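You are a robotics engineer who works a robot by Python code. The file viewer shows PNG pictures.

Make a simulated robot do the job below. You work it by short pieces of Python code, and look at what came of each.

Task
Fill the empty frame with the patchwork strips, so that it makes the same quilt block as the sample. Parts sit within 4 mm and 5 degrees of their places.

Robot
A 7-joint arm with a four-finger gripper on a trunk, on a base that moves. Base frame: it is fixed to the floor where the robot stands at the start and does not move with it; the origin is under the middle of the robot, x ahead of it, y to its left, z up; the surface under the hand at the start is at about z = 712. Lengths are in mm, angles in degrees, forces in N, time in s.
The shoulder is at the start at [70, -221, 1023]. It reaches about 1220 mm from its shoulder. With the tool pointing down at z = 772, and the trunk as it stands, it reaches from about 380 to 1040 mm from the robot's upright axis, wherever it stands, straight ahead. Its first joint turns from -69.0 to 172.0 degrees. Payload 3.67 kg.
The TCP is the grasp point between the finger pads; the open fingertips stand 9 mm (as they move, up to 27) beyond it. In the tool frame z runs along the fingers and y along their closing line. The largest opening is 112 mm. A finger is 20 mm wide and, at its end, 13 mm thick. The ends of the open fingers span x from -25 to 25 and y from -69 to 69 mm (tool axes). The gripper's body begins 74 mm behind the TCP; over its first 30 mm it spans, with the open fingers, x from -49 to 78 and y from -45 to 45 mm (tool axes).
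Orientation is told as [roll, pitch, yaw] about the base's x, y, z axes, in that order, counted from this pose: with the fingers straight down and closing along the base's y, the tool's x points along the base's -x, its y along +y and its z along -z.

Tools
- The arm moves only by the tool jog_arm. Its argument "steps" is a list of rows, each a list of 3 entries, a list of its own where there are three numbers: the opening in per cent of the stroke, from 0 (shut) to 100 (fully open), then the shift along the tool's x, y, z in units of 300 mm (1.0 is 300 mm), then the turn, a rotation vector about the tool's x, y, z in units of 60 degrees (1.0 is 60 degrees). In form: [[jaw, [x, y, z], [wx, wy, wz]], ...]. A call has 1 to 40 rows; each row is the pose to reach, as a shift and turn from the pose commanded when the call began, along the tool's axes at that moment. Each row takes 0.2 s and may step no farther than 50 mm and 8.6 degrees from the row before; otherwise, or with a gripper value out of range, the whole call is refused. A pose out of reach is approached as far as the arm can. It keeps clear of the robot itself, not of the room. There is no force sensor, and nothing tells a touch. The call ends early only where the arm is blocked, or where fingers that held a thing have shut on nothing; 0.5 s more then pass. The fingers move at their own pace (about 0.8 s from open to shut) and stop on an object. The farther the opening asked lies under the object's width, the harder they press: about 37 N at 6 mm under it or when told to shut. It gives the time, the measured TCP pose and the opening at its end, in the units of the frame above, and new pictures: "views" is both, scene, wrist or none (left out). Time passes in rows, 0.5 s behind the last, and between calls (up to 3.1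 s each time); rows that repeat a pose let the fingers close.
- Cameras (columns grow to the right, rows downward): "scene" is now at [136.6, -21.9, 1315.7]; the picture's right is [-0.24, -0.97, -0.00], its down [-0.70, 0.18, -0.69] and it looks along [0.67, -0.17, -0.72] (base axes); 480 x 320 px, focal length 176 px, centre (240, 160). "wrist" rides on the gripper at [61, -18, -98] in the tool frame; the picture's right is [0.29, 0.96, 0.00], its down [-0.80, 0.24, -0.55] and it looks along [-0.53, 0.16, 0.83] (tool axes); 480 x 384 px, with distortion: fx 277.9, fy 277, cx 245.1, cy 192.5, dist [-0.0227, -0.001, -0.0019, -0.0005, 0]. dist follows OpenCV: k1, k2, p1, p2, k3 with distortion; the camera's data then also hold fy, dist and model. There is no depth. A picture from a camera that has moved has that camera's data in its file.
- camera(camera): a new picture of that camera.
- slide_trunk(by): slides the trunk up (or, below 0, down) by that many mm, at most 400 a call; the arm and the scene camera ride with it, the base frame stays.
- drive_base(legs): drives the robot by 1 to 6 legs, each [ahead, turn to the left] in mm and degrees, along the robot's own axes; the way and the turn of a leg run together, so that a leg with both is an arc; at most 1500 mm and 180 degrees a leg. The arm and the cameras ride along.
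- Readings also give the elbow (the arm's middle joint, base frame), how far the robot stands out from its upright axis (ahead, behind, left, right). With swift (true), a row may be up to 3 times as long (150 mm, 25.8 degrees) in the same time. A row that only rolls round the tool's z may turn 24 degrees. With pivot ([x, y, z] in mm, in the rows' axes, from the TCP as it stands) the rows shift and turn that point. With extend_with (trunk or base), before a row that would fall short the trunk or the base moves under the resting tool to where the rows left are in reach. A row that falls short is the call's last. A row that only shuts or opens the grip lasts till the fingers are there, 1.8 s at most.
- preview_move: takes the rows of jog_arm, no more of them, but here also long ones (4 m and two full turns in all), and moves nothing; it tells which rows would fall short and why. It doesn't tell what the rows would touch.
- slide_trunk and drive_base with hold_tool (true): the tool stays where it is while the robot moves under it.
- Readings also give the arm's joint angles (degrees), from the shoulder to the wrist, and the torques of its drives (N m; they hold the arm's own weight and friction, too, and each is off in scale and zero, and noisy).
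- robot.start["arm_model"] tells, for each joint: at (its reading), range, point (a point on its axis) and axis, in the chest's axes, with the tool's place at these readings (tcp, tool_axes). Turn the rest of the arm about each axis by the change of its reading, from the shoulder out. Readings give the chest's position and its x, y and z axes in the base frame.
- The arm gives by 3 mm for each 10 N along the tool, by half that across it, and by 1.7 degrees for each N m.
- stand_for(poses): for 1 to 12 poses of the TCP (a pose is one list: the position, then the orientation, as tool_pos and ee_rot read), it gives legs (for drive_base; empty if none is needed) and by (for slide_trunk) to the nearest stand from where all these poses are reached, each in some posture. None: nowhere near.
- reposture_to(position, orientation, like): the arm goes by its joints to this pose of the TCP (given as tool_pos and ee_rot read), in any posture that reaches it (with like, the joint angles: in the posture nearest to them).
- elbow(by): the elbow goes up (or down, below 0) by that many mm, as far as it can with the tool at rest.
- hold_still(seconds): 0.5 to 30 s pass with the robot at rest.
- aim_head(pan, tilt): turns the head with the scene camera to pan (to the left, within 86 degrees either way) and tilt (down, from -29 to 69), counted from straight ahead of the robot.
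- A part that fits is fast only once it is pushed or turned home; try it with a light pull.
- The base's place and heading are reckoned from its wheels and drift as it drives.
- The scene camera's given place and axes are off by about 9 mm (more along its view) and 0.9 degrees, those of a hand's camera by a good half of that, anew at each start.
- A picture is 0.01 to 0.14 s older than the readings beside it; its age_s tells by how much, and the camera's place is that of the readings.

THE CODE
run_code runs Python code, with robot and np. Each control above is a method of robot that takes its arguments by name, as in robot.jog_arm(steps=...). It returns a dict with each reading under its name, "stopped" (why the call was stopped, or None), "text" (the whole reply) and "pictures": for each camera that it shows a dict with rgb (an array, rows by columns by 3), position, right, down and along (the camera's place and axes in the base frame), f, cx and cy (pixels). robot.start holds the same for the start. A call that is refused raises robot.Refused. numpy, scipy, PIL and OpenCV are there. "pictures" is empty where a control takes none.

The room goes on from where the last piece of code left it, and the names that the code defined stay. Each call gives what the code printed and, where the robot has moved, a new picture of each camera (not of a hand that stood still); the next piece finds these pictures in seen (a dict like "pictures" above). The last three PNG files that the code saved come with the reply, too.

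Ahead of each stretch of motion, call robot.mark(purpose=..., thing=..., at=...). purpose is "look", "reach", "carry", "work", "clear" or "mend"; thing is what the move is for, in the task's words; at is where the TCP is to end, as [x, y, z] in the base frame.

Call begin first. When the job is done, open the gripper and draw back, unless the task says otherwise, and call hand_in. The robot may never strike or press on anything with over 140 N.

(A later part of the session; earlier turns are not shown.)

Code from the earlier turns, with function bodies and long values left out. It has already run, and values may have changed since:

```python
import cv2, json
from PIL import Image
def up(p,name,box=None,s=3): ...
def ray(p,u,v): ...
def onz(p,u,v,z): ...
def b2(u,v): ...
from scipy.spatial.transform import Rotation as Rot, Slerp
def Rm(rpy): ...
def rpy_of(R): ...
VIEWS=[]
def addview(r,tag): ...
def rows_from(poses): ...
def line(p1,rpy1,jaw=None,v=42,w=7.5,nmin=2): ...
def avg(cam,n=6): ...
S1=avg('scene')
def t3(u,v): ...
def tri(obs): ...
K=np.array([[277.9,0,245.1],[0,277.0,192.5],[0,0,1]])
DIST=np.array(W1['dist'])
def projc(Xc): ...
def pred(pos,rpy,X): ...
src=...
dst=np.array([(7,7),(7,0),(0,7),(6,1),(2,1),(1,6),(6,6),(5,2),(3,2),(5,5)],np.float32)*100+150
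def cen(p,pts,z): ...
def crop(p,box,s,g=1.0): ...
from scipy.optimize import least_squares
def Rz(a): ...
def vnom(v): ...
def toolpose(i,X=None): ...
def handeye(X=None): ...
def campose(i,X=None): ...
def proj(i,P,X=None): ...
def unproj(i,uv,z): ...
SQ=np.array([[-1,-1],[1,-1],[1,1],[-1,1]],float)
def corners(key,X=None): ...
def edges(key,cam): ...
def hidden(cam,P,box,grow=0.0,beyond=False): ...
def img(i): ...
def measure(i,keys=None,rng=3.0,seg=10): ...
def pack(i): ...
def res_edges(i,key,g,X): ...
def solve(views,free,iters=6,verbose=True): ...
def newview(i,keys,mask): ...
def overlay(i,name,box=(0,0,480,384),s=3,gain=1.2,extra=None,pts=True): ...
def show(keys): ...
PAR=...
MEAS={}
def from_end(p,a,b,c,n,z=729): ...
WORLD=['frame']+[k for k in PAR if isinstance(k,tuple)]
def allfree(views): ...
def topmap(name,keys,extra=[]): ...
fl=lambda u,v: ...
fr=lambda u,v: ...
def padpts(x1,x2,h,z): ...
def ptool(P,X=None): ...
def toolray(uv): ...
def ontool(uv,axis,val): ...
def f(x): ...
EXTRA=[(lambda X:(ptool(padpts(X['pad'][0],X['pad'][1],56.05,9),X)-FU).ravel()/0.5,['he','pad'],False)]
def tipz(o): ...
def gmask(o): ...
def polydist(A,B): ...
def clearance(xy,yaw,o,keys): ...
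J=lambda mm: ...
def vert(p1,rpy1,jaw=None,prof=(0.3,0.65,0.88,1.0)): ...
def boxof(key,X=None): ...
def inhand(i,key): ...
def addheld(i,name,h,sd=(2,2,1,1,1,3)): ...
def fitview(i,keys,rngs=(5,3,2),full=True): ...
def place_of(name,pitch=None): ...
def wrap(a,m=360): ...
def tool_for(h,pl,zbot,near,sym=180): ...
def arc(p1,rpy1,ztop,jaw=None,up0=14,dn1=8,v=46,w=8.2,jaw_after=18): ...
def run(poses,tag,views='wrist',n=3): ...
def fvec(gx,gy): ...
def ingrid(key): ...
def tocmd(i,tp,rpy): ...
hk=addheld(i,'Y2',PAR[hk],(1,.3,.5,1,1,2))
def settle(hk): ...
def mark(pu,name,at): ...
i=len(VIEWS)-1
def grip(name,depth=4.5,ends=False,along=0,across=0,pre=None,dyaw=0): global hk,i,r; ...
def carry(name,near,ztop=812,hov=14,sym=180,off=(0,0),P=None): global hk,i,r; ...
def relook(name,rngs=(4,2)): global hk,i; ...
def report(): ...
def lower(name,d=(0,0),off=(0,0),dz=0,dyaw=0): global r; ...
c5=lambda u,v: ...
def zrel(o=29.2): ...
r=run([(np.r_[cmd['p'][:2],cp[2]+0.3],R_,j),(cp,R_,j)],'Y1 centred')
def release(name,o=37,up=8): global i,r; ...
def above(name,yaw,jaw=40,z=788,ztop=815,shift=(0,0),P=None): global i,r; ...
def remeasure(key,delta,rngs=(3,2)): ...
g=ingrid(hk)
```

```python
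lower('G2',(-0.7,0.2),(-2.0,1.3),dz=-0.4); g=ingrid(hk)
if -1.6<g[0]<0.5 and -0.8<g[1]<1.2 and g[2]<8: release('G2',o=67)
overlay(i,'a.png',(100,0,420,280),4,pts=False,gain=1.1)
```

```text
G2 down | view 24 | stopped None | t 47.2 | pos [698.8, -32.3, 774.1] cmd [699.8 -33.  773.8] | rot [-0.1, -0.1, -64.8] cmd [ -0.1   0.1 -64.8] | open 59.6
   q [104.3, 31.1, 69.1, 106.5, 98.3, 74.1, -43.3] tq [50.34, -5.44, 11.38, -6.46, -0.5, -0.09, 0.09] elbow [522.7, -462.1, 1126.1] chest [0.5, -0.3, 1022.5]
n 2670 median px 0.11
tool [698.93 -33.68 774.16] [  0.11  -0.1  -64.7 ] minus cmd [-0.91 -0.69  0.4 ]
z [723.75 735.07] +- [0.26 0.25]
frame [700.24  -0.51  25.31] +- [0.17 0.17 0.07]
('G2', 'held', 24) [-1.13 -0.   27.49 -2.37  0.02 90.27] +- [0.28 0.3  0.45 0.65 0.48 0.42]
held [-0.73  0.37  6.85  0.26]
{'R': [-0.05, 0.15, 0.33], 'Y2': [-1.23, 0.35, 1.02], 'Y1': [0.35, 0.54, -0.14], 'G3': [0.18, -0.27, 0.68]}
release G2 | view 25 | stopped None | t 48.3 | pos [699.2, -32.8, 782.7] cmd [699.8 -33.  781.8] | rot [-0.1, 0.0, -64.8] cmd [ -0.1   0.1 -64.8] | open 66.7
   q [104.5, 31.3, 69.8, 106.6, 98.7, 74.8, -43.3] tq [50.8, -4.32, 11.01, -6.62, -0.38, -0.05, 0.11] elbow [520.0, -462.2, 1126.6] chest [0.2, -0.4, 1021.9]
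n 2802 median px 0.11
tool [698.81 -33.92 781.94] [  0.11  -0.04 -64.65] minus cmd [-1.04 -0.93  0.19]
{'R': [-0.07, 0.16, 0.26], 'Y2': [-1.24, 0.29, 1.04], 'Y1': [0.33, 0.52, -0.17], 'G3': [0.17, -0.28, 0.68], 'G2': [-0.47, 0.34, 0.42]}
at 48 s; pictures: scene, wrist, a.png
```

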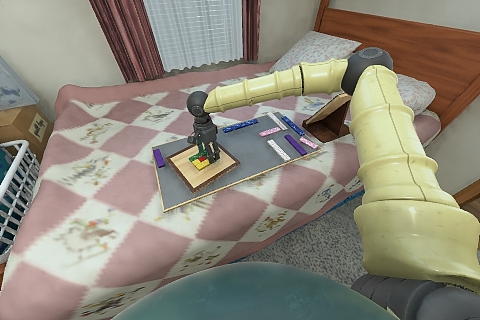

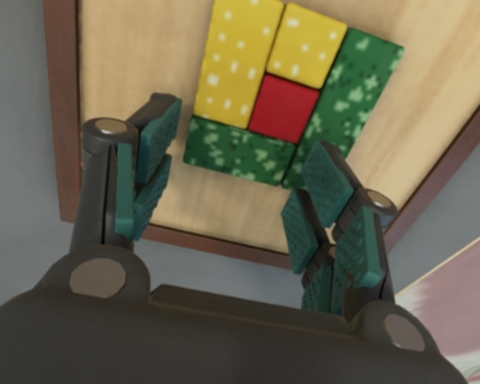

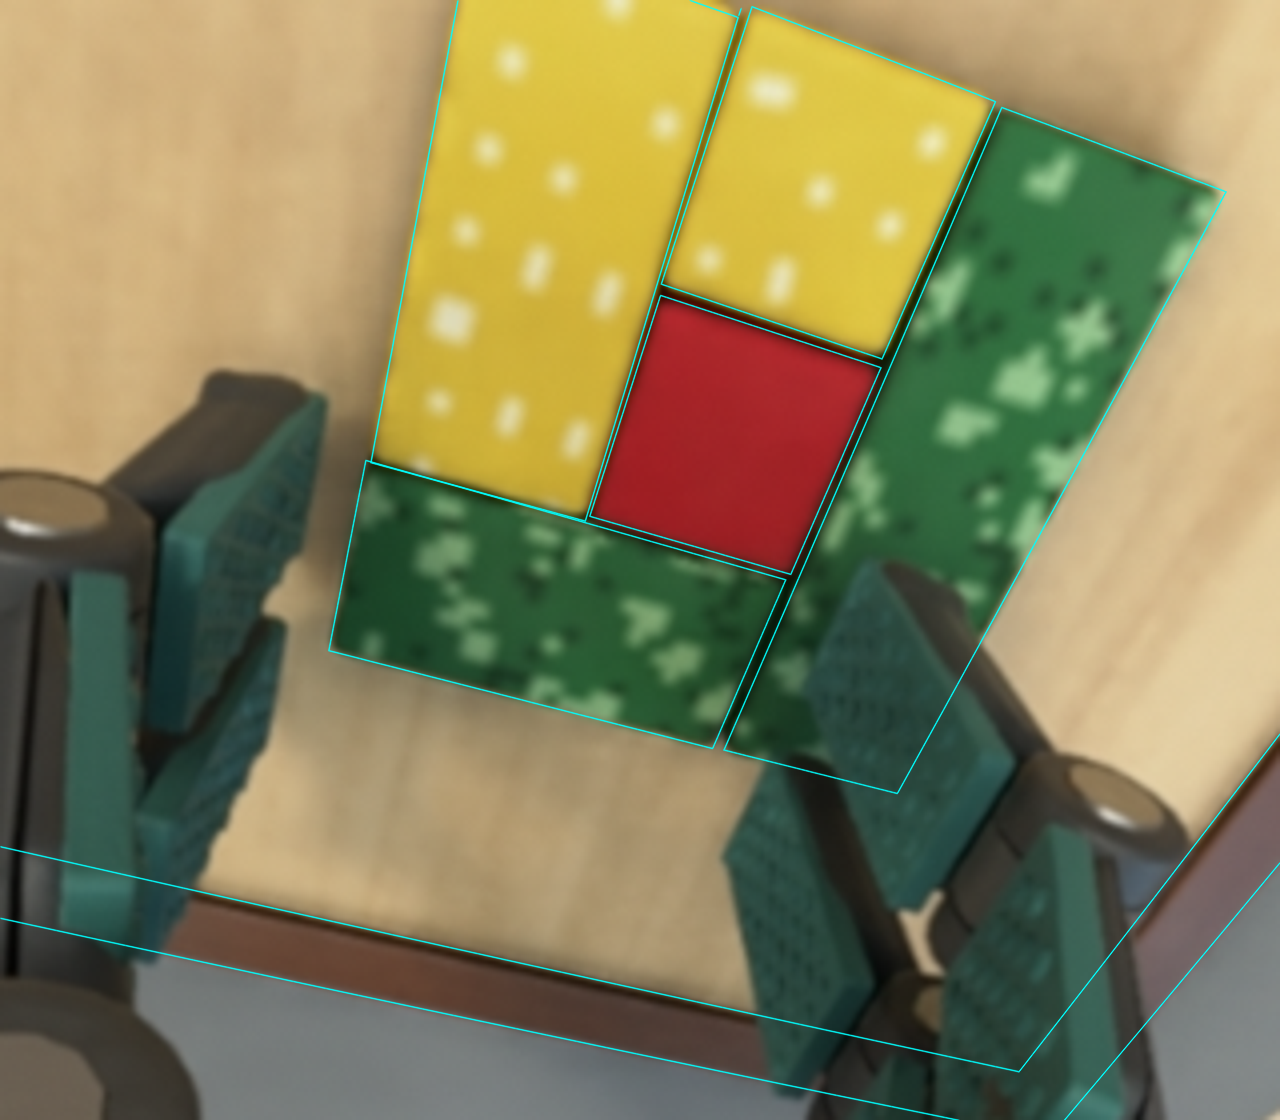

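```python
ob=np.c_[(dst-500)/100*29.9*[1,-1],np.zeros(len(dst))].astype(np.float64)
ok,rv,tv=cv2.solvePnP(ob,src.astype(np.float64),K,DIST); c,Rc=campose(3); Rs=Rc@cv2.Rodrigues(rv)[0]; ts=c+Rc@tv[:,0]
SAMP=np.array([ts+Rs@[a*120,b*120,z] for z in(-7,-20) for a,b in SQ]); print(SAMP.round())
# calibrate head camera on the frame and strips
C=corners('frame'); top=lambda n:corners((n,'mat'))[:4].mean(0)
Pw=np.array([C[0],C[1],C[2],C[3],top('Y1'),top('Pu4'),top('G2'),top('Y2'),top('Pk3'),top('Pk4'),top('G3')])
Pi=np.array([b2(*q) for q in [(672,468),(487,305),(213,445),(381,652),(230,335),(133,436),(847,165),(1043,381),(1180,334),(910,256),(872,218)]])
def sproj(P,x):
    Rr=Rot.from_rotvec(x[3:],degrees=True).as_matrix()@np.c_[S1['right'],S1['down'],S1['along']]; X=(np.asarray(P)-S1['position']-x[:3])@Rr
    return X[...,:2]/X[...,2:]*S1['f']+[240,160]
s=least_squares(lambda x:np.r_[(sproj(Pw,x)-Pi).ravel()/0.4,x[:3]/8,x[3:]/1.],np.zeros(6)); SX=s.x; print(SX.round(1),s.fun.round(1))
im=np.array(crop(S1,(280,70,400,160),10))
for q in sproj(SAMP,SX): cv2.circle(im,tuple(int(x) for x in (q-[280,70]+.5)*10),5,(255,0,0),-1)
Image.fromarray(im).save('a.png')
c=PAR[('Pk3','mat')]; print(c,clearance(c[:2],c[2]-180,38,WORLD))
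wr=np.r_[c[:2],980]; d=np.array([270,-700,1090])-wr; d/=np.linalg.norm(d)
for q in SAMP[[2,6]]: print('corner to forearm axis',np.linalg.norm(np.cross(q-wr,d)).round(),'to wrist',np.linalg.norm(q-wr).round())
```

```text
[[ 860. -801.  759.]
 [ 814. -565.  758.]
 [ 698. -587.  967.]
 [ 744. -822.  969.]
 [ 848. -803.  753.]
 [ 802. -568.  751.]
 [ 687. -589.  961.]
 [ 733. -824.  962.]]
[ 0.5 -0.7 -4.9  0.4  0.7 -1.2] [ 0.4 -0.1 -0.3 -0.2 -0.3 -0.8 -0.1 -0.6  0.2  0.9 -0.3  0.9  0.3 -0.3 -0.3  0.7 -1.3 -0.   0.7  0.2  1.2 -0.6  0.1 -0.1 -0.6  0.4  0.7 -1.2]
[ 684.19773292 -516.7870195    28.34843679] {('Pu5', -1): 9.9, ('Pk3', -1): 4.4, ('Pk3', 1): 4.4}
corner to forearm axis 71.0 to wrist 72.0
corner to forearm axis 71.0 to wrist 75.0
at 48 s; pictures: a.png
```

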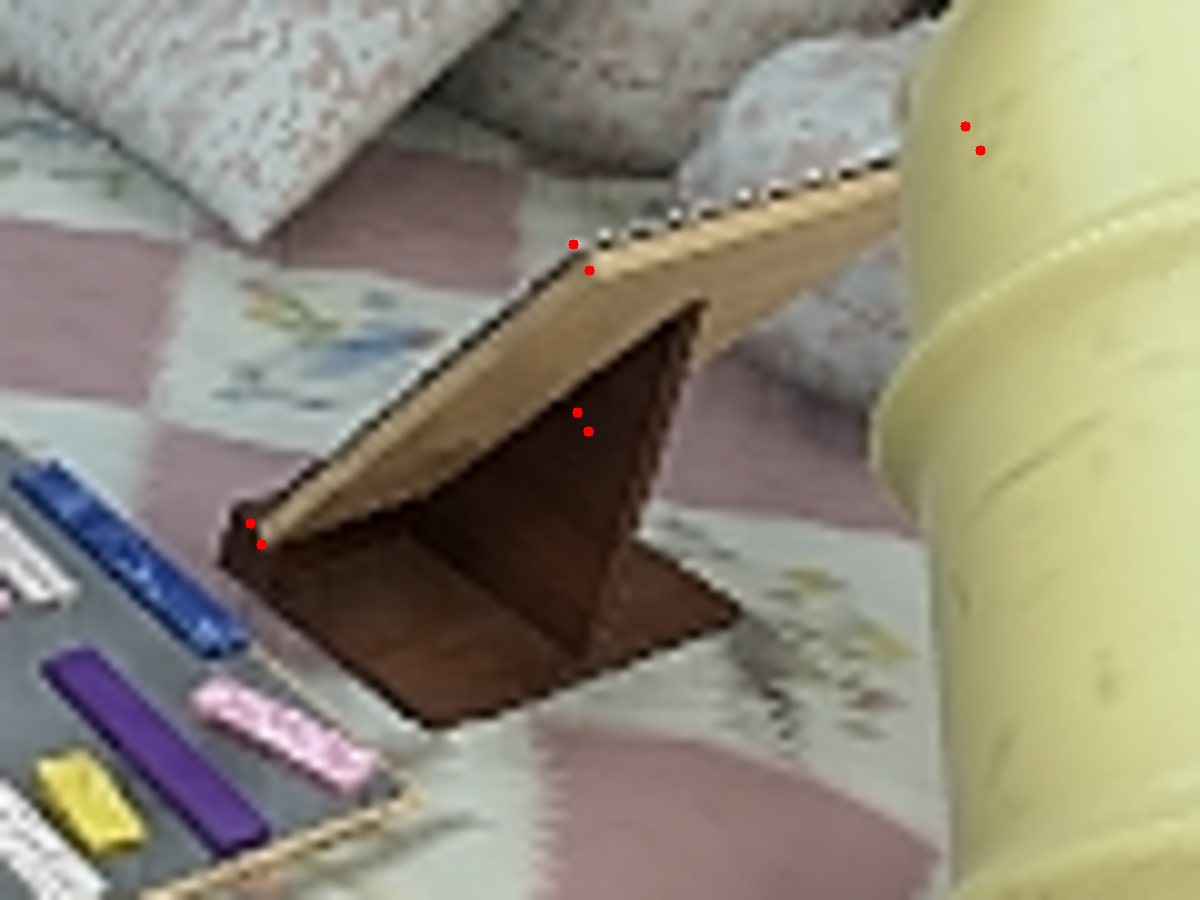

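```python
above('Pk3',-151.7,39,z=783,ztop=808)
up(robot.camera(camera='scene')['pictures']['scene'],'a.png',(250,50,400,180),8)
```

```text
above Pk3 | view 26 | stopped None | t 51.5 | pos [684.4, -517.1, 783.4] cmd [ 684.2 -515.8  783. ] | rot [-0.2, -0.1, -151.7] cmd [   0.     0.  -151.7] | open 38.7
   q [112.5, 72.6, 60.6, 102.8, 94.8, 81.1, -0.2] tq [35.45, -17.05, 11.5, -5.3, -0.48, -0.12, 0.17] elbow [250.1, -708.1, 1077.3] chest [0.7, -0.3, 1023.1]
n 2873 median px 0.11
tool [ 684.53 -518.02  783.34] [  -0.12   -0.08 -151.74] minus cmd [ 0.34 -2.23  0.34]
z [723.86 735.15] +- [0.25 0.24]
('Pk3', 'mat') [ 684.14 -516.32   28.33] +- [0.32 0.33 0.15]
at 51 s; pictures: scene, wrist, b.png, a.png
```

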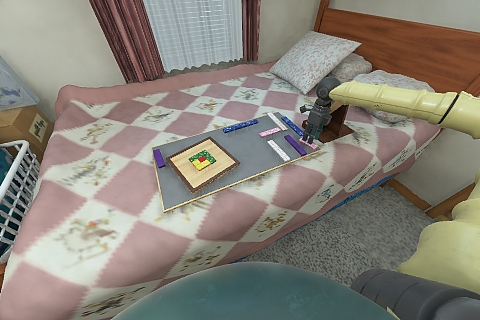

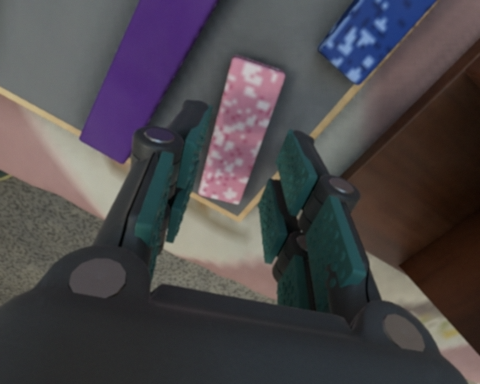

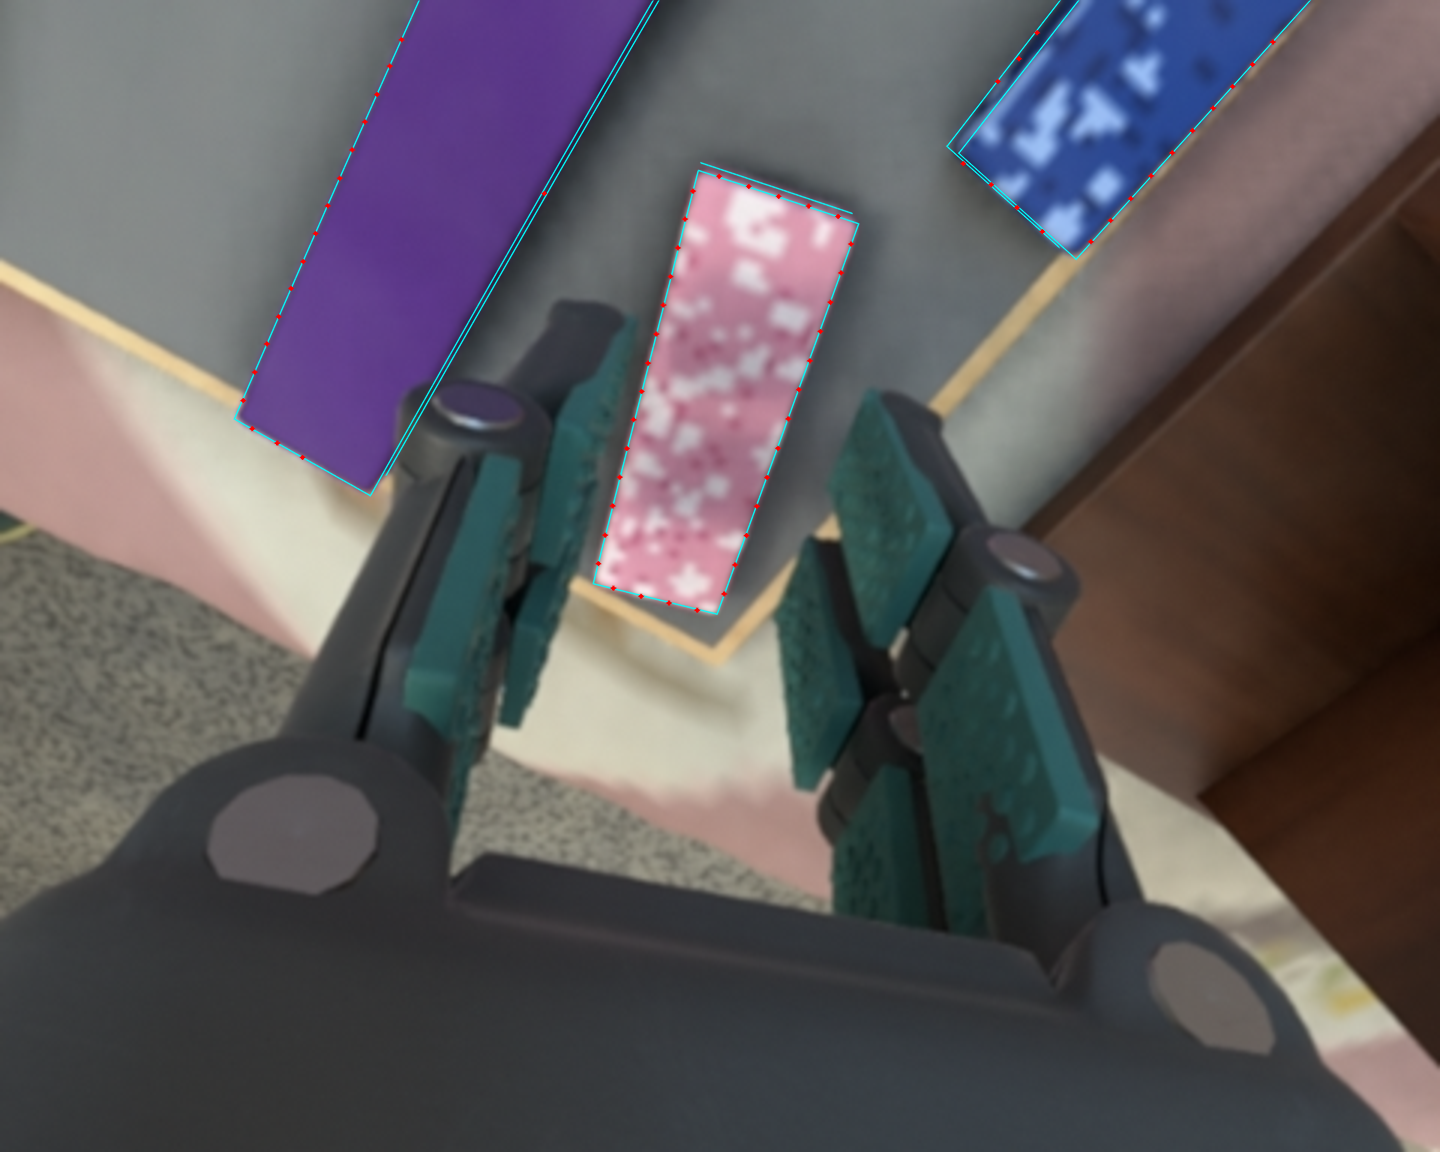

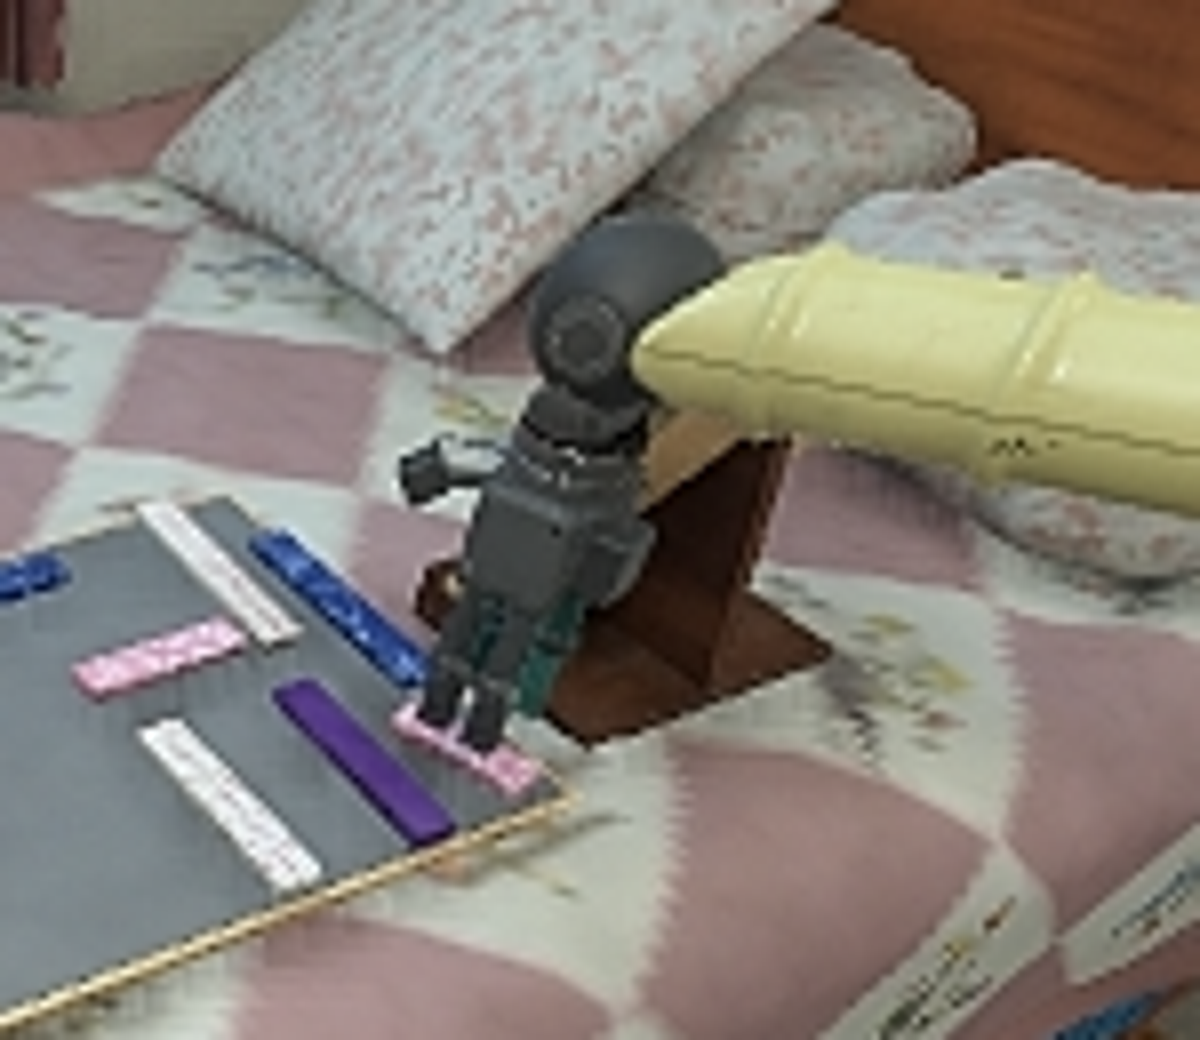

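```python
grip('Pk3',depth=1.8)
assert 28<r['opening']<31 and not r['stopped']
carry('Pk3',-155,802,hov=12,off=(2,0)); overlay(i,'a.png',gain=1.1)
```

```text
grip at [ 684.1 -516.3  758.2] -151.7 {('Pu5', -1): 9.2, ('Pk3', -1): 4.9, ('Pk3', 1): 4.9}
grip Pk3 | view 27 | stopped None | t 53.0 | pos [683.1, -515.7, 759.4] cmd [ 683.8 -514.1  757.9] | rot [0.1, 0.2, -151.7] cmd [   0.1    0.1 -151.6] | open 29.7
   q [111.2, 72.5, 59.5, 103.2, 93.6, 78.5, 0.4] tq [35.78, -16.47, 11.9, -4.8, -0.35, -0.2, 0.17] elbow [251.0, -711.2, 1072.1] chest [0.6, -0.3, 1023.1]
n 2938 median px 0.11
tool [ 683.1  -515.74  759.06] [   0.14    0.21 -151.71] minus cmd [-0.7  -1.65  1.18]
('Pk3', 'held', 27) [  -0.14   -0.24   29.86   -0.01    0.25 -180.08] +- [0.23 0.18 0.48 0.91 0.37 0.23]
grip depth 0.96
Pk3 above place | view 28 | stopped None | t 57.1 | pos [672.9, 56.1, 787.8] cmd [674.1  56.3 787. ] | rot [-0.1, 0.0, -154.5] cmd [   0.     0.  -154.6] | open 29.7
   q [106.3, 22.3, 69.1, 105.4, 101.3, 72.4, 53.0] tq [50.6, -2.1, 10.77, -6.85, -0.48, -0.2, 0.07] elbow [547.7, -386.5, 1152.1] chest [-0.8, -1.2, 1021.9]
n 3039 median px 0.11
tool [674.26  55.98 788.37] [  -0.01   -0.09 -154.4 ] minus cmd [ 0.11 -0.34  1.39]
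z [723.85 735.22] +- [0.24 0.23]
frame [700.21  -0.52  25.3 ] +- [0.16 0.16 0.07]
('Pk3', 'held', 28) [  -0.25   -0.16   29.89    0.12    0.23 -180.2 ] +- [0.2  0.2  0.38 0.92 0.36 0.31]
held [ 2.58 -0.39 18.52  0.1 ]
{'R': [-0.08, 0.18, 0.28], 'Y2': [-1.28, 0.25, 1.04], 'Y1': [0.26, 0.53, -0.21], 'G3': [0.07, -0.22, 0.63], 'G2': [-0.41, 0.35, 0.52]}
at 57 s; pictures: scene, wrist, a.png
```

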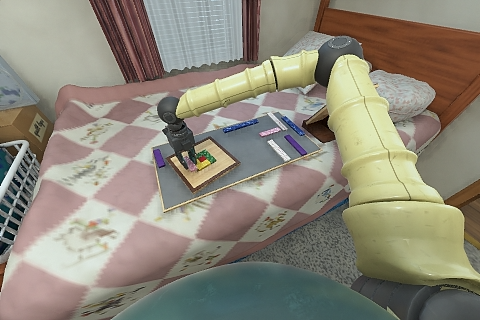

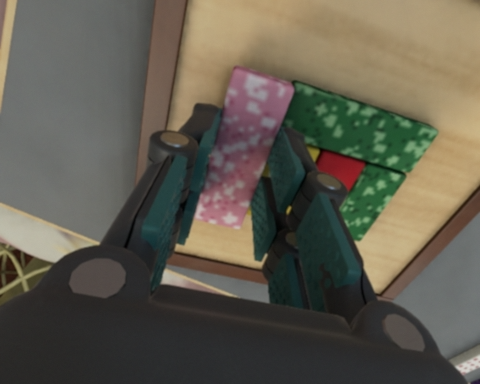

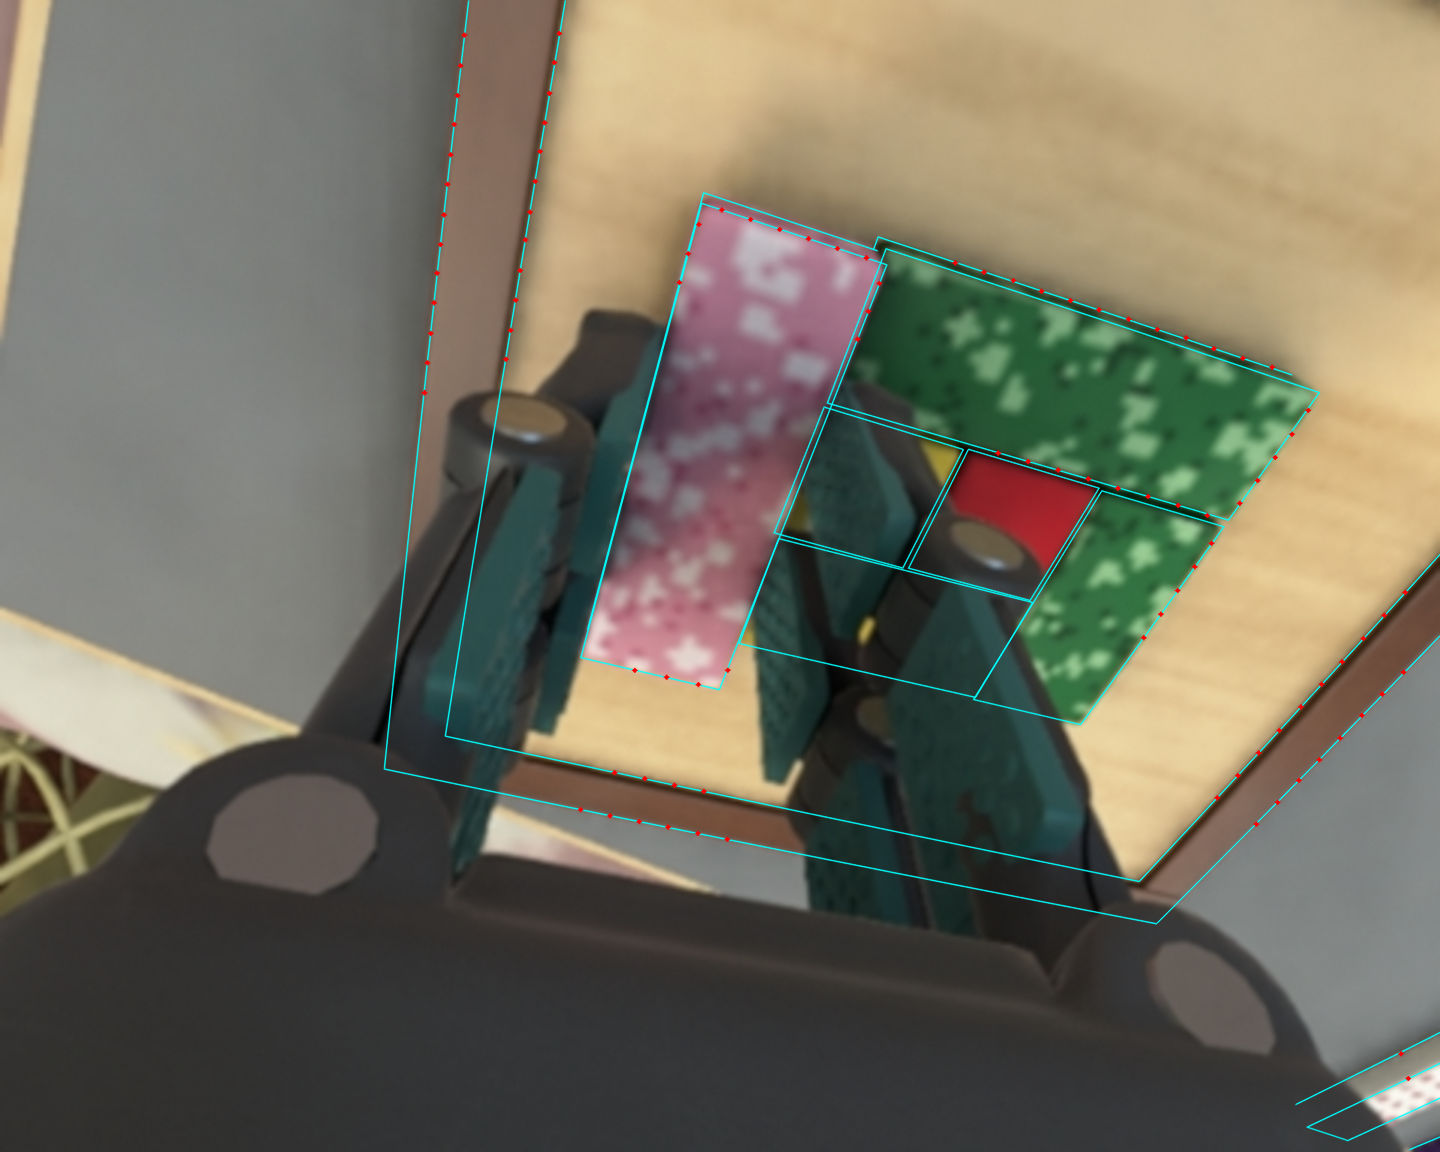

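```python
lower('Pk3',(0.1,0.1),(1.7,0),dz=-0.4); g=ingrid(hk)
assert -0.9<g[0]<1.0 and abs(g[1])<1.1 and g[2]<7.6
release('Pk3',o=39)
overlay(i,'a.png',(140,0,460,280),4,pts=False,gain=1.1)
above('Pu4',-165.5,39,z=783,ztop=805)
```

```text
Pk3 down | view 29 | stopped None | t 58.1 | pos [674.0, 54.1, 776.2] cmd [674.7  53.9 774.3] | rot [-0.1, 0.0, -154.8] cmd [   0.     0.1 -154.7] | open 29.7
   q [105.6, 22.3, 68.4, 105.4, 100.5, 71.5, 53.5] tq [50.61, -1.95, 10.65, -6.65, -0.49, -0.21, 0.16] elbow [549.1, -385.3, 1142.5] chest [-0.9, -1.3, 1021.9]
n 3133 median px 0.11
tool [675.16  53.02 774.47] [   0.04   -0.22 -154.81] minus cmd [ 0.43 -0.84  0.19]
z [723.83 735.33] +- [0.24 0.23]
frame [700.18  -0.44  25.3 ] +- [0.16 0.16 0.07]
('Pk3', 'held', 29) [  -0.24   -0.24   29.95    0.13    0.2  -180.3 ] +- [0.2  0.16 0.38 0.93 0.37 0.23]
held [-0.57  0.14  4.45 -0.41]
{'R': [-0.1, 0.19, 0.29], 'Y2': [-1.34, 0.2, 1.03], 'Y1': [0.17, 0.54, -0.25], 'G3': [-0.06, -0.15, 0.59], 'G2': [-0.32, 0.36, 0.65]}
release Pk3 | view 30 | stopped None | t 59.1 | pos [674.1, 53.3, 782.5] cmd [674.7  53.9 782.3] | rot [-0.1, 0.0, -154.8] cmd [   0.     0.1 -154.7] | open 38.8
   q [106.1, 22.5, 68.7, 105.5, 100.9, 71.9, 53.4] tq [50.79, -2.23, 10.56, -7.15, -0.53, -0.05, 0.16] elbow [548.5, -387.2, 1145.0] chest [-0.9, -1.2, 1021.9]
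n 3241 median px 0.11
tool [674.65  52.44 782.23] [   0.     -0.12 -154.8 ] minus cmd [-0.08 -1.41 -0.05]
{'R': [-0.12, 0.2, 0.3], 'Y2': [-1.4, 0.16, 1.02], 'Y1': [0.08, 0.54, -0.28], 'G3': [-0.18, -0.11, 0.57], 'G2': [-0.3, 0.37, 0.71], 'Pk3': [-0.92, 0.16, -0.41]}
above Pu4 | view 31 | stopped None | t 61.0 | pos [773.5, 194.4, 784.5] cmd [773.7 192.9 783. ] | rot [-0.1, 0.0, -165.5] cmd [   0.     0.  -165.5] | open 38.8
   q [102.1, 5.1, 70.8, 79.3, 105.8, 74.9, 55.6] tq [57.66, 1.66, 10.18, -8.27, -0.46, -0.26, 0.17] elbow [583.5, -235.5, 1120.0] chest [-0.7, -0.9, 1022.0]
n 3303 median px 0.11
tool [773.73 192.88 783.63] [  -0.1     0.01 -165.5 ] minus cmd [ 0.01 -0.04  0.63]
z [723.73 735.41] +- [0.23 0.22]
('Pu4', 'mat') [773.78 191.55  14.6 ] +- [0.31 0.3  0.15]
at 61 s; pictures: scene, wrist, a.png, b.png
```

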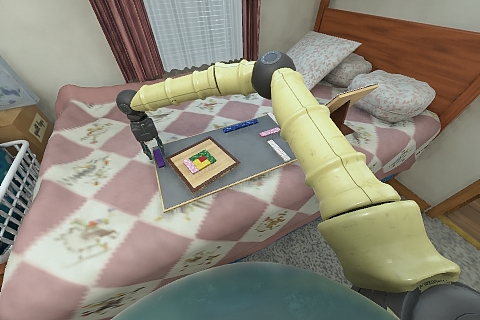

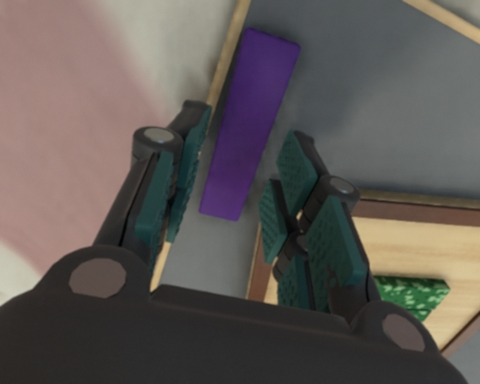

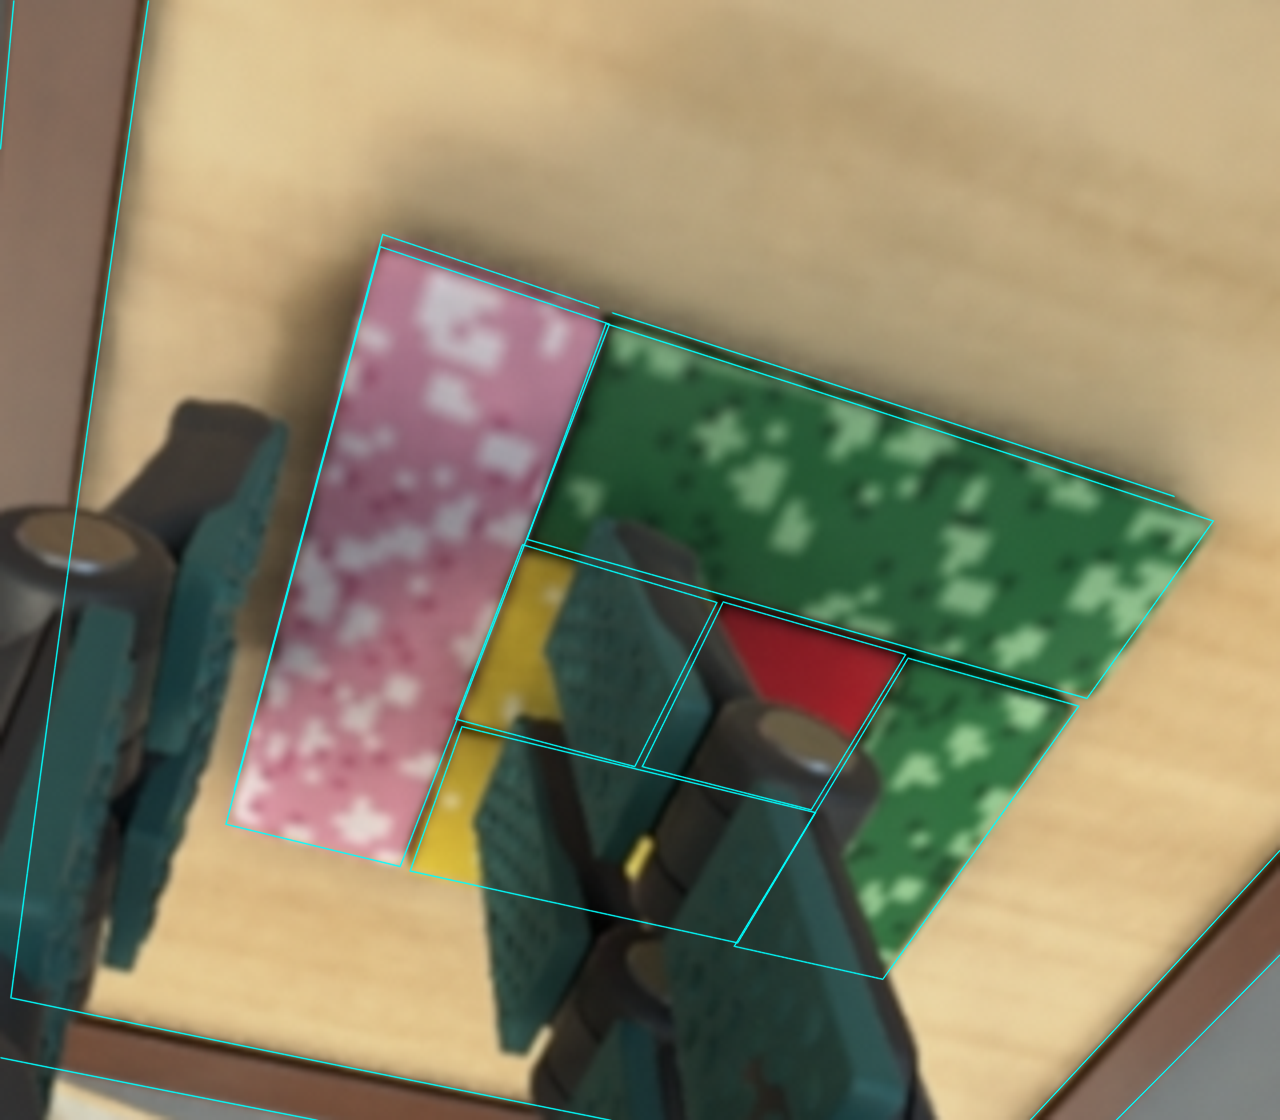

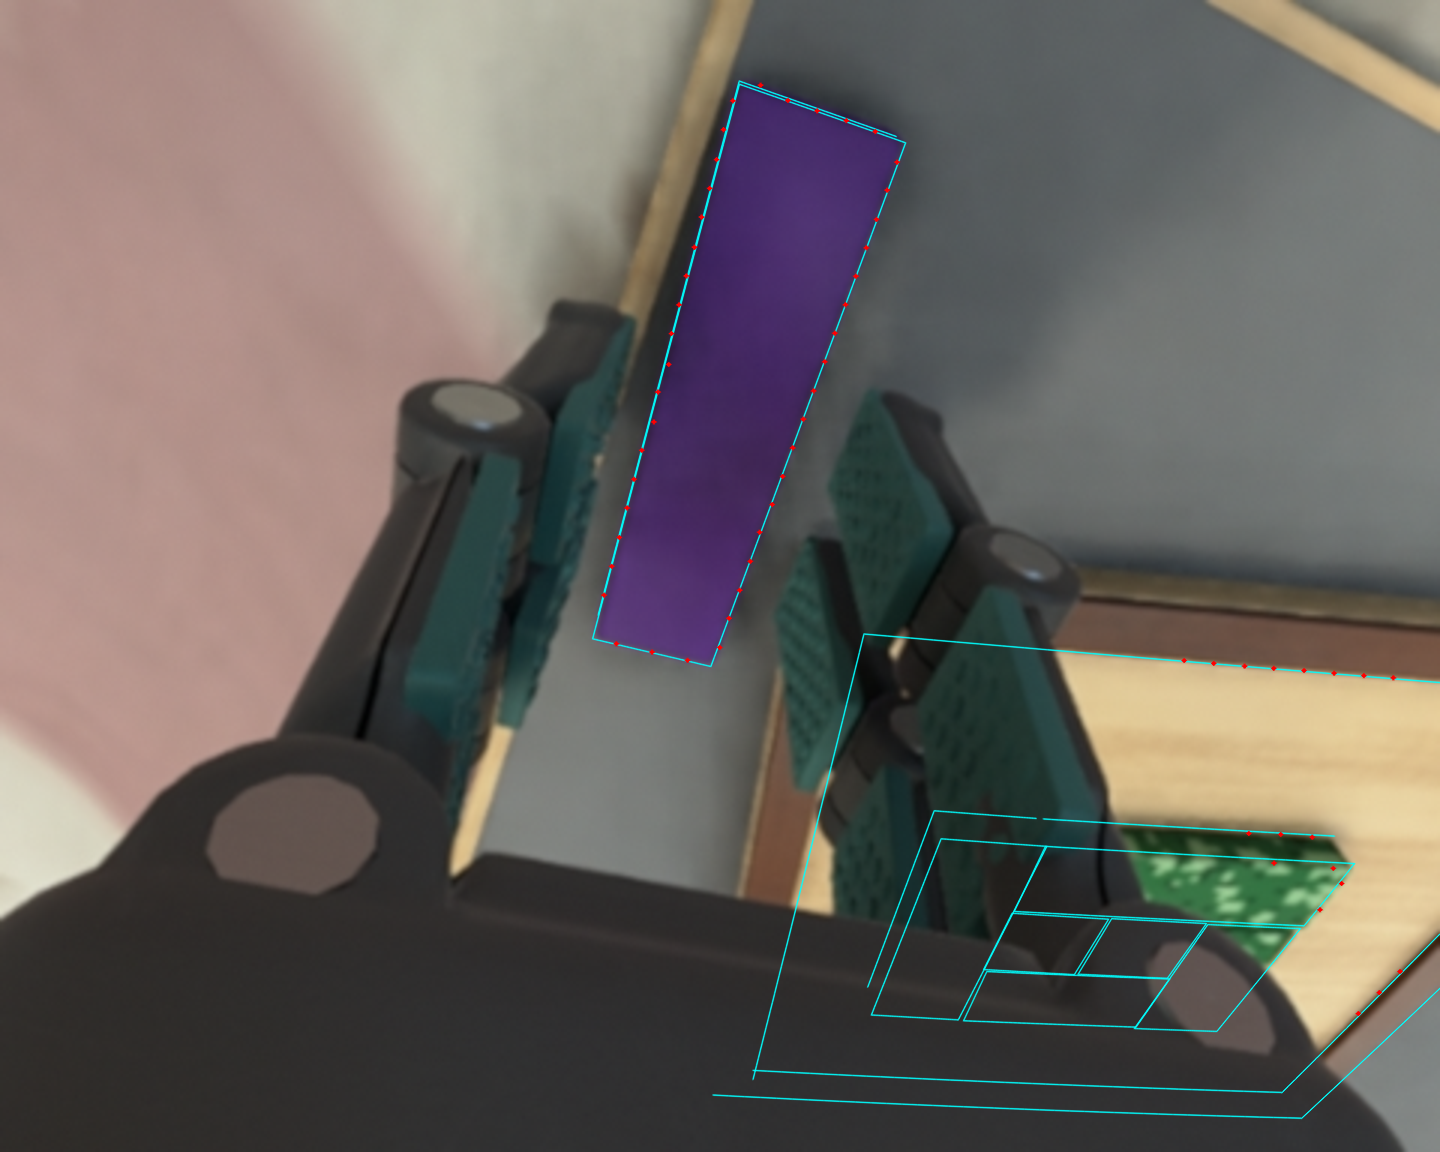

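```python
_clear=clearance
def clearance(xy,yaw,o,keys):
    out=_clear(xy,yaw,o,keys); R=Rm([0,0,yaw])
    for s in(-1,1):
        F=((np.c_[SQ*[25,6.5],np.zeros(4)]+[0,s*(o/2+6.5),0])@R.T)[:,:2]+xy; d=polydist(F,corners('frame')[8:,:2])
        if d<15: out[('frame',s)]=round(d,1)
    return out
EP=[0]
def epoch(frm=None):
    EP[0]+=1
    for n,k in enumerate(WORLD):
        if k=='frame' or not k[1].startswith('fr') or k[0]=='R': continue
        k2=(k[0],'fr%d'%EP[0]); PAR[k2]=PAR[k].copy(); WORLD[n]=k2
        EXTRA.append((lambda X,k=k,k2=k2:(X[k2]-X[k])/np.array([.25,.25,.15]),[k,k2],False))
        if frm is not None:
            for j in range(frm,len(VIEWS)):
                VIEWS[j]['keys']=[k2 if q==k else q for q in VIEWS[j]['keys']]
                MEAS[j]=[(k2,)+m[1:] if m[0]==k else m for m in MEAS[j]]
epoch(29)
grip('Pu4',depth=1.8,along=8)
assert 28<r['opening']<31 and not r['stopped']
carry('Pu4',-155,805,hov=12,off=(-2.5,0)); overlay(i,'a.png',gain=1.1)
```

```text
grip at [781.5 193.6 758.1] -165.4 {('Pu4', -1): 4.9, ('Pu4', 1): 4.9, ('frame', 1): 6.8}
grip Pu4 | view 32 | stopped None | t 63.2 | pos [781.1, 194.2, 757.8] cmd [781.5 193.6 757.5] | rot [-0.2, 0.1, -165.5] cmd [   0.1   -0.  -165.4] | open 29.8
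   q [100.5, 4.5, 69.9, 77.9, 104.8, 73.6, 54.9] tq [56.72, 0.33, 10.09, -7.77, -0.49, -0.09, 0.15] elbow [584.3, -226.4, 1105.4] chest [-0.8, -1.1, 1022.0]
n 3334 median px 0.11
tool [781.16 193.14 758.26] [  -0.19    0.13 -165.48] minus cmd [-0.35 -0.47  0.75]
('Pu4', 'held', 32) [  -8.64   -0.07   30.4    -0.03   -0.09 -180.17] +- [0.4  0.18 0.55 0.92 0.42 0.21]
grip depth 1.68
Pu4 above place | view 33 | stopped None | t 65.7 | pos [719.3, -58.1, 789.6] cmd [721.2 -58.  787.2] | rot [0.2, -0.1, -154.6] cmd [   0.     0.  -154.6] | open 29.8
   q [106.9, 32.3, 66.9, 104.6, 100.7, 73.5, 42.4] tq [50.6, -5.57, 11.23, -6.16, -0.49, -0.28, 0.14] elbow [510.7, -473.5, 1142.1] chest [-1.0, -1.3, 1022.2]
n 3443 median px 0.11
tool [720.13 -59.37 787.91] [   0.13   -0.27 -154.63] minus cmd [-1.03 -1.42  0.68]
z [723.69 735.28] +- [0.22 0.21]
frame [700.29  -0.39  25.28] +- [0.14 0.13 0.06]
('Pu4', 'held', 33) [  -7.55   -0.31   29.6     0.09    0.78 -180.38] +- [0.19 0.12 0.34 0.88 0.34 0.14]
held [-1.76 -0.02 18.29 -0.29]
{'R': [-0.07, 0.23, 0.17], 'Y2': [-1.32, 0.33, 1.02], 'Y1': [0.17, 0.57, -0.25], 'G3': [-1.03, 0.25, 0.42], 'G2': [-0.35, 0.39, 0.54], 'Pk3': [-0.85, 0.32, -0.42]}
at 66 s; pictures: scene, wrist, a.png
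```

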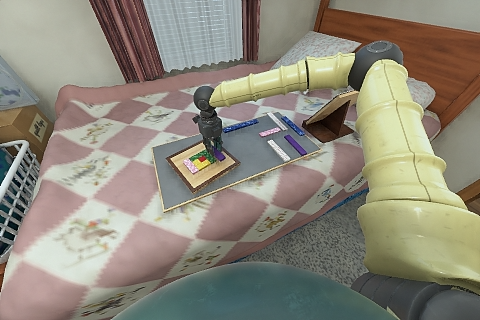

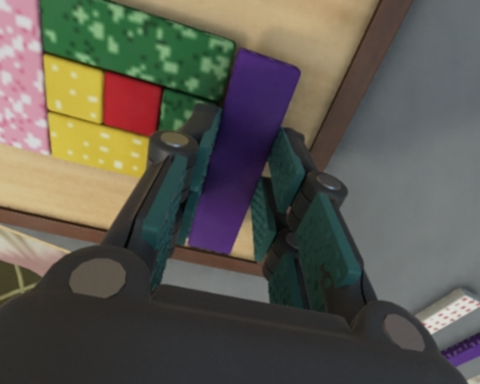

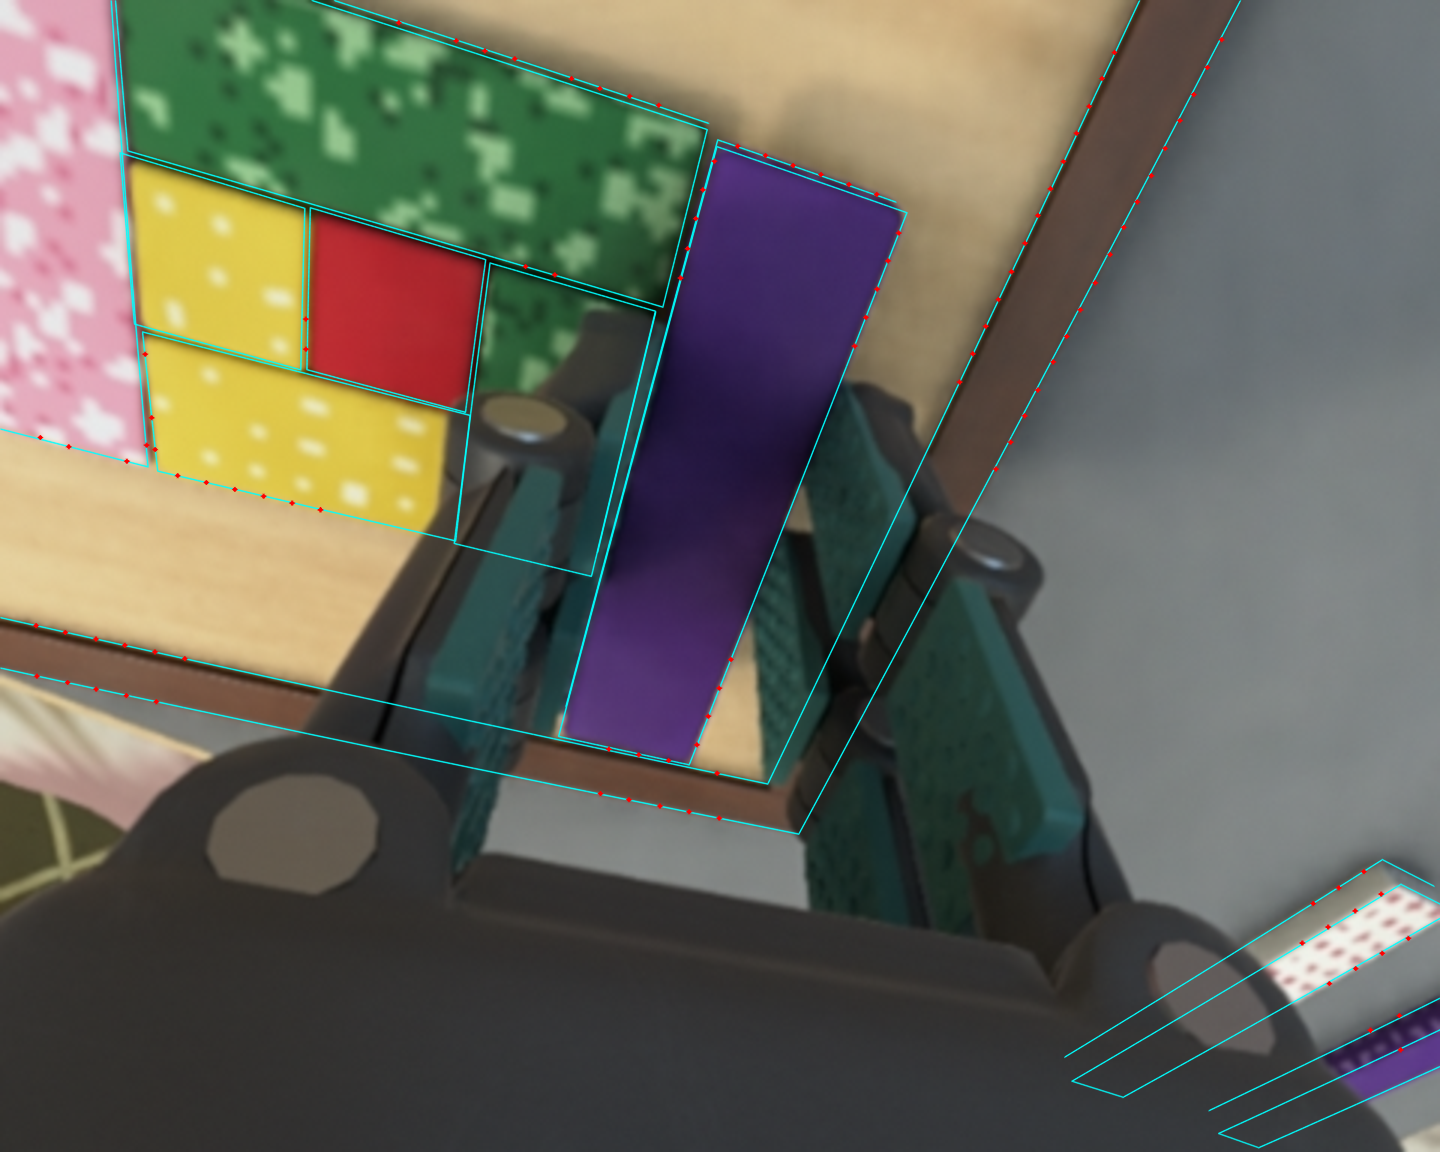

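```python
epoch()
lower('Pu4',(-0.55,0.1),(-1.7,0),dz=-0.2); g=ingrid(hk)
assert -1.5<g[0]<0.6 and abs(g[1])<1.1 and g[2]<7.6
release('Pu4',o=39)
overlay(i,'a.png',(20,0,340,280),4,pts=False,gain=1.1)
above('Pk4',-78.9,39,z=783,ztop=805)
```

```text
Pu4 down | view 34 | stopped None | t 66.8 | pos [720.0, -57.2, 775.7] cmd [720.4 -57.  775.3] | rot [-0.3, 0.1, -154.2] cmd [  -0.1    0.3 -154.3] | open 29.8
   q [105.7, 32.5, 67.1, 104.6, 99.7, 72.7, 42.1] tq [50.74, -4.93, 11.42, -6.73, -0.41, -0.05, 0.01] elbow [512.5, -474.1, 1132.0] chest [0.1, -2.0, 1022.4]
n 3547 median px 0.11
tool [719.99 -58.92 775.39] [  -0.28    0.01 -154.17] minus cmd [-0.43 -1.93  0.06]
z [723.73 735.37] +- [0.22 0.21]
frame [700.29  -0.36  25.28] +- [0.14 0.13 0.06]
('Pu4', 'held', 34) [  -7.38   -0.23   29.85    0.13    0.48 -180.3 ] +- [0.2  0.13 0.38 0.92 0.37 0.15]
held [-1.27 -0.37  5.41  0.24]
{'R': [-0.04, 0.23, 0.09], 'Y2': [-1.29, 0.37, 0.96], 'Y1': [0.18, 0.57, -0.26], 'G3': [-1.03, 0.36, 0.45], 'G2': [-0.34, 0.39, 0.54], 'Pk3': [-0.87, 0.29, -0.41]}
release Pu4 | view 35 | stopped None | t 67.8 | pos [720.2, -57.1, 784.9] cmd [720.4 -57.  783.3] | rot [-0.5, 0.3, -154.2] cmd [  -0.1    0.3 -154.3] | open 38.9
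   q [106.2, 32.6, 67.4, 104.7, 100.2, 73.2, 42.0] tq [50.48, -5.48, 10.66, -7.17, -0.42, -0.09, 0.14] elbow [509.9, -474.4, 1135.6] chest [0.1, -1.9, 1022.4]
n 3659 median px 0.11
tool [719.97 -58.21 783.9 ] [  -0.31    0.15 -154.18] minus cmd [-0.46 -1.22  0.57]
{'R': [-0.04, 0.23, 0.08], 'Y2': [-1.16, 0.39, 0.92], 'Y1': [0.19, 0.56, -0.26], 'G3': [-1.03, 0.33, 0.47], 'G2': [-0.35, 0.4, 0.53], 'Pk3': [-0.81, 0.25, -0.45], 'Pu4': [-1.14, -0.68, 0.6]}
above Pk4 | view 36 | stopped None | t 71.6 | pos [816.7, -368.4, 783.2] cmd [ 816.8 -368.6  783. ] | rot [0.1, 0.1, -79.1] cmd [  0.    0.  -78.9] | open 38.9
   q [103.9, 52.1, 67.7, 89.8, 98.8, 78.9, -65.7] tq [48.76, -9.17, 12.41, -5.69, -0.38, -0.09, 0.17] elbow [408.3, -610.8, 1090.1] chest [0.5, -1.4, 1022.4]
n 3810 median px 0.11
tool [ 816.42 -369.49  783.52] [  0.13   0.08 -79.06] minus cmd [-0.34 -0.86  0.52]
z [723.77 735.37] +- [0.21 0.2 ]
('Pk4', 'mat') [ 816.83 -369.4   -78.96] +- [0.21 0.23 0.08]
at 72 s; pictures: scene, wrist, a.png, b.png
```

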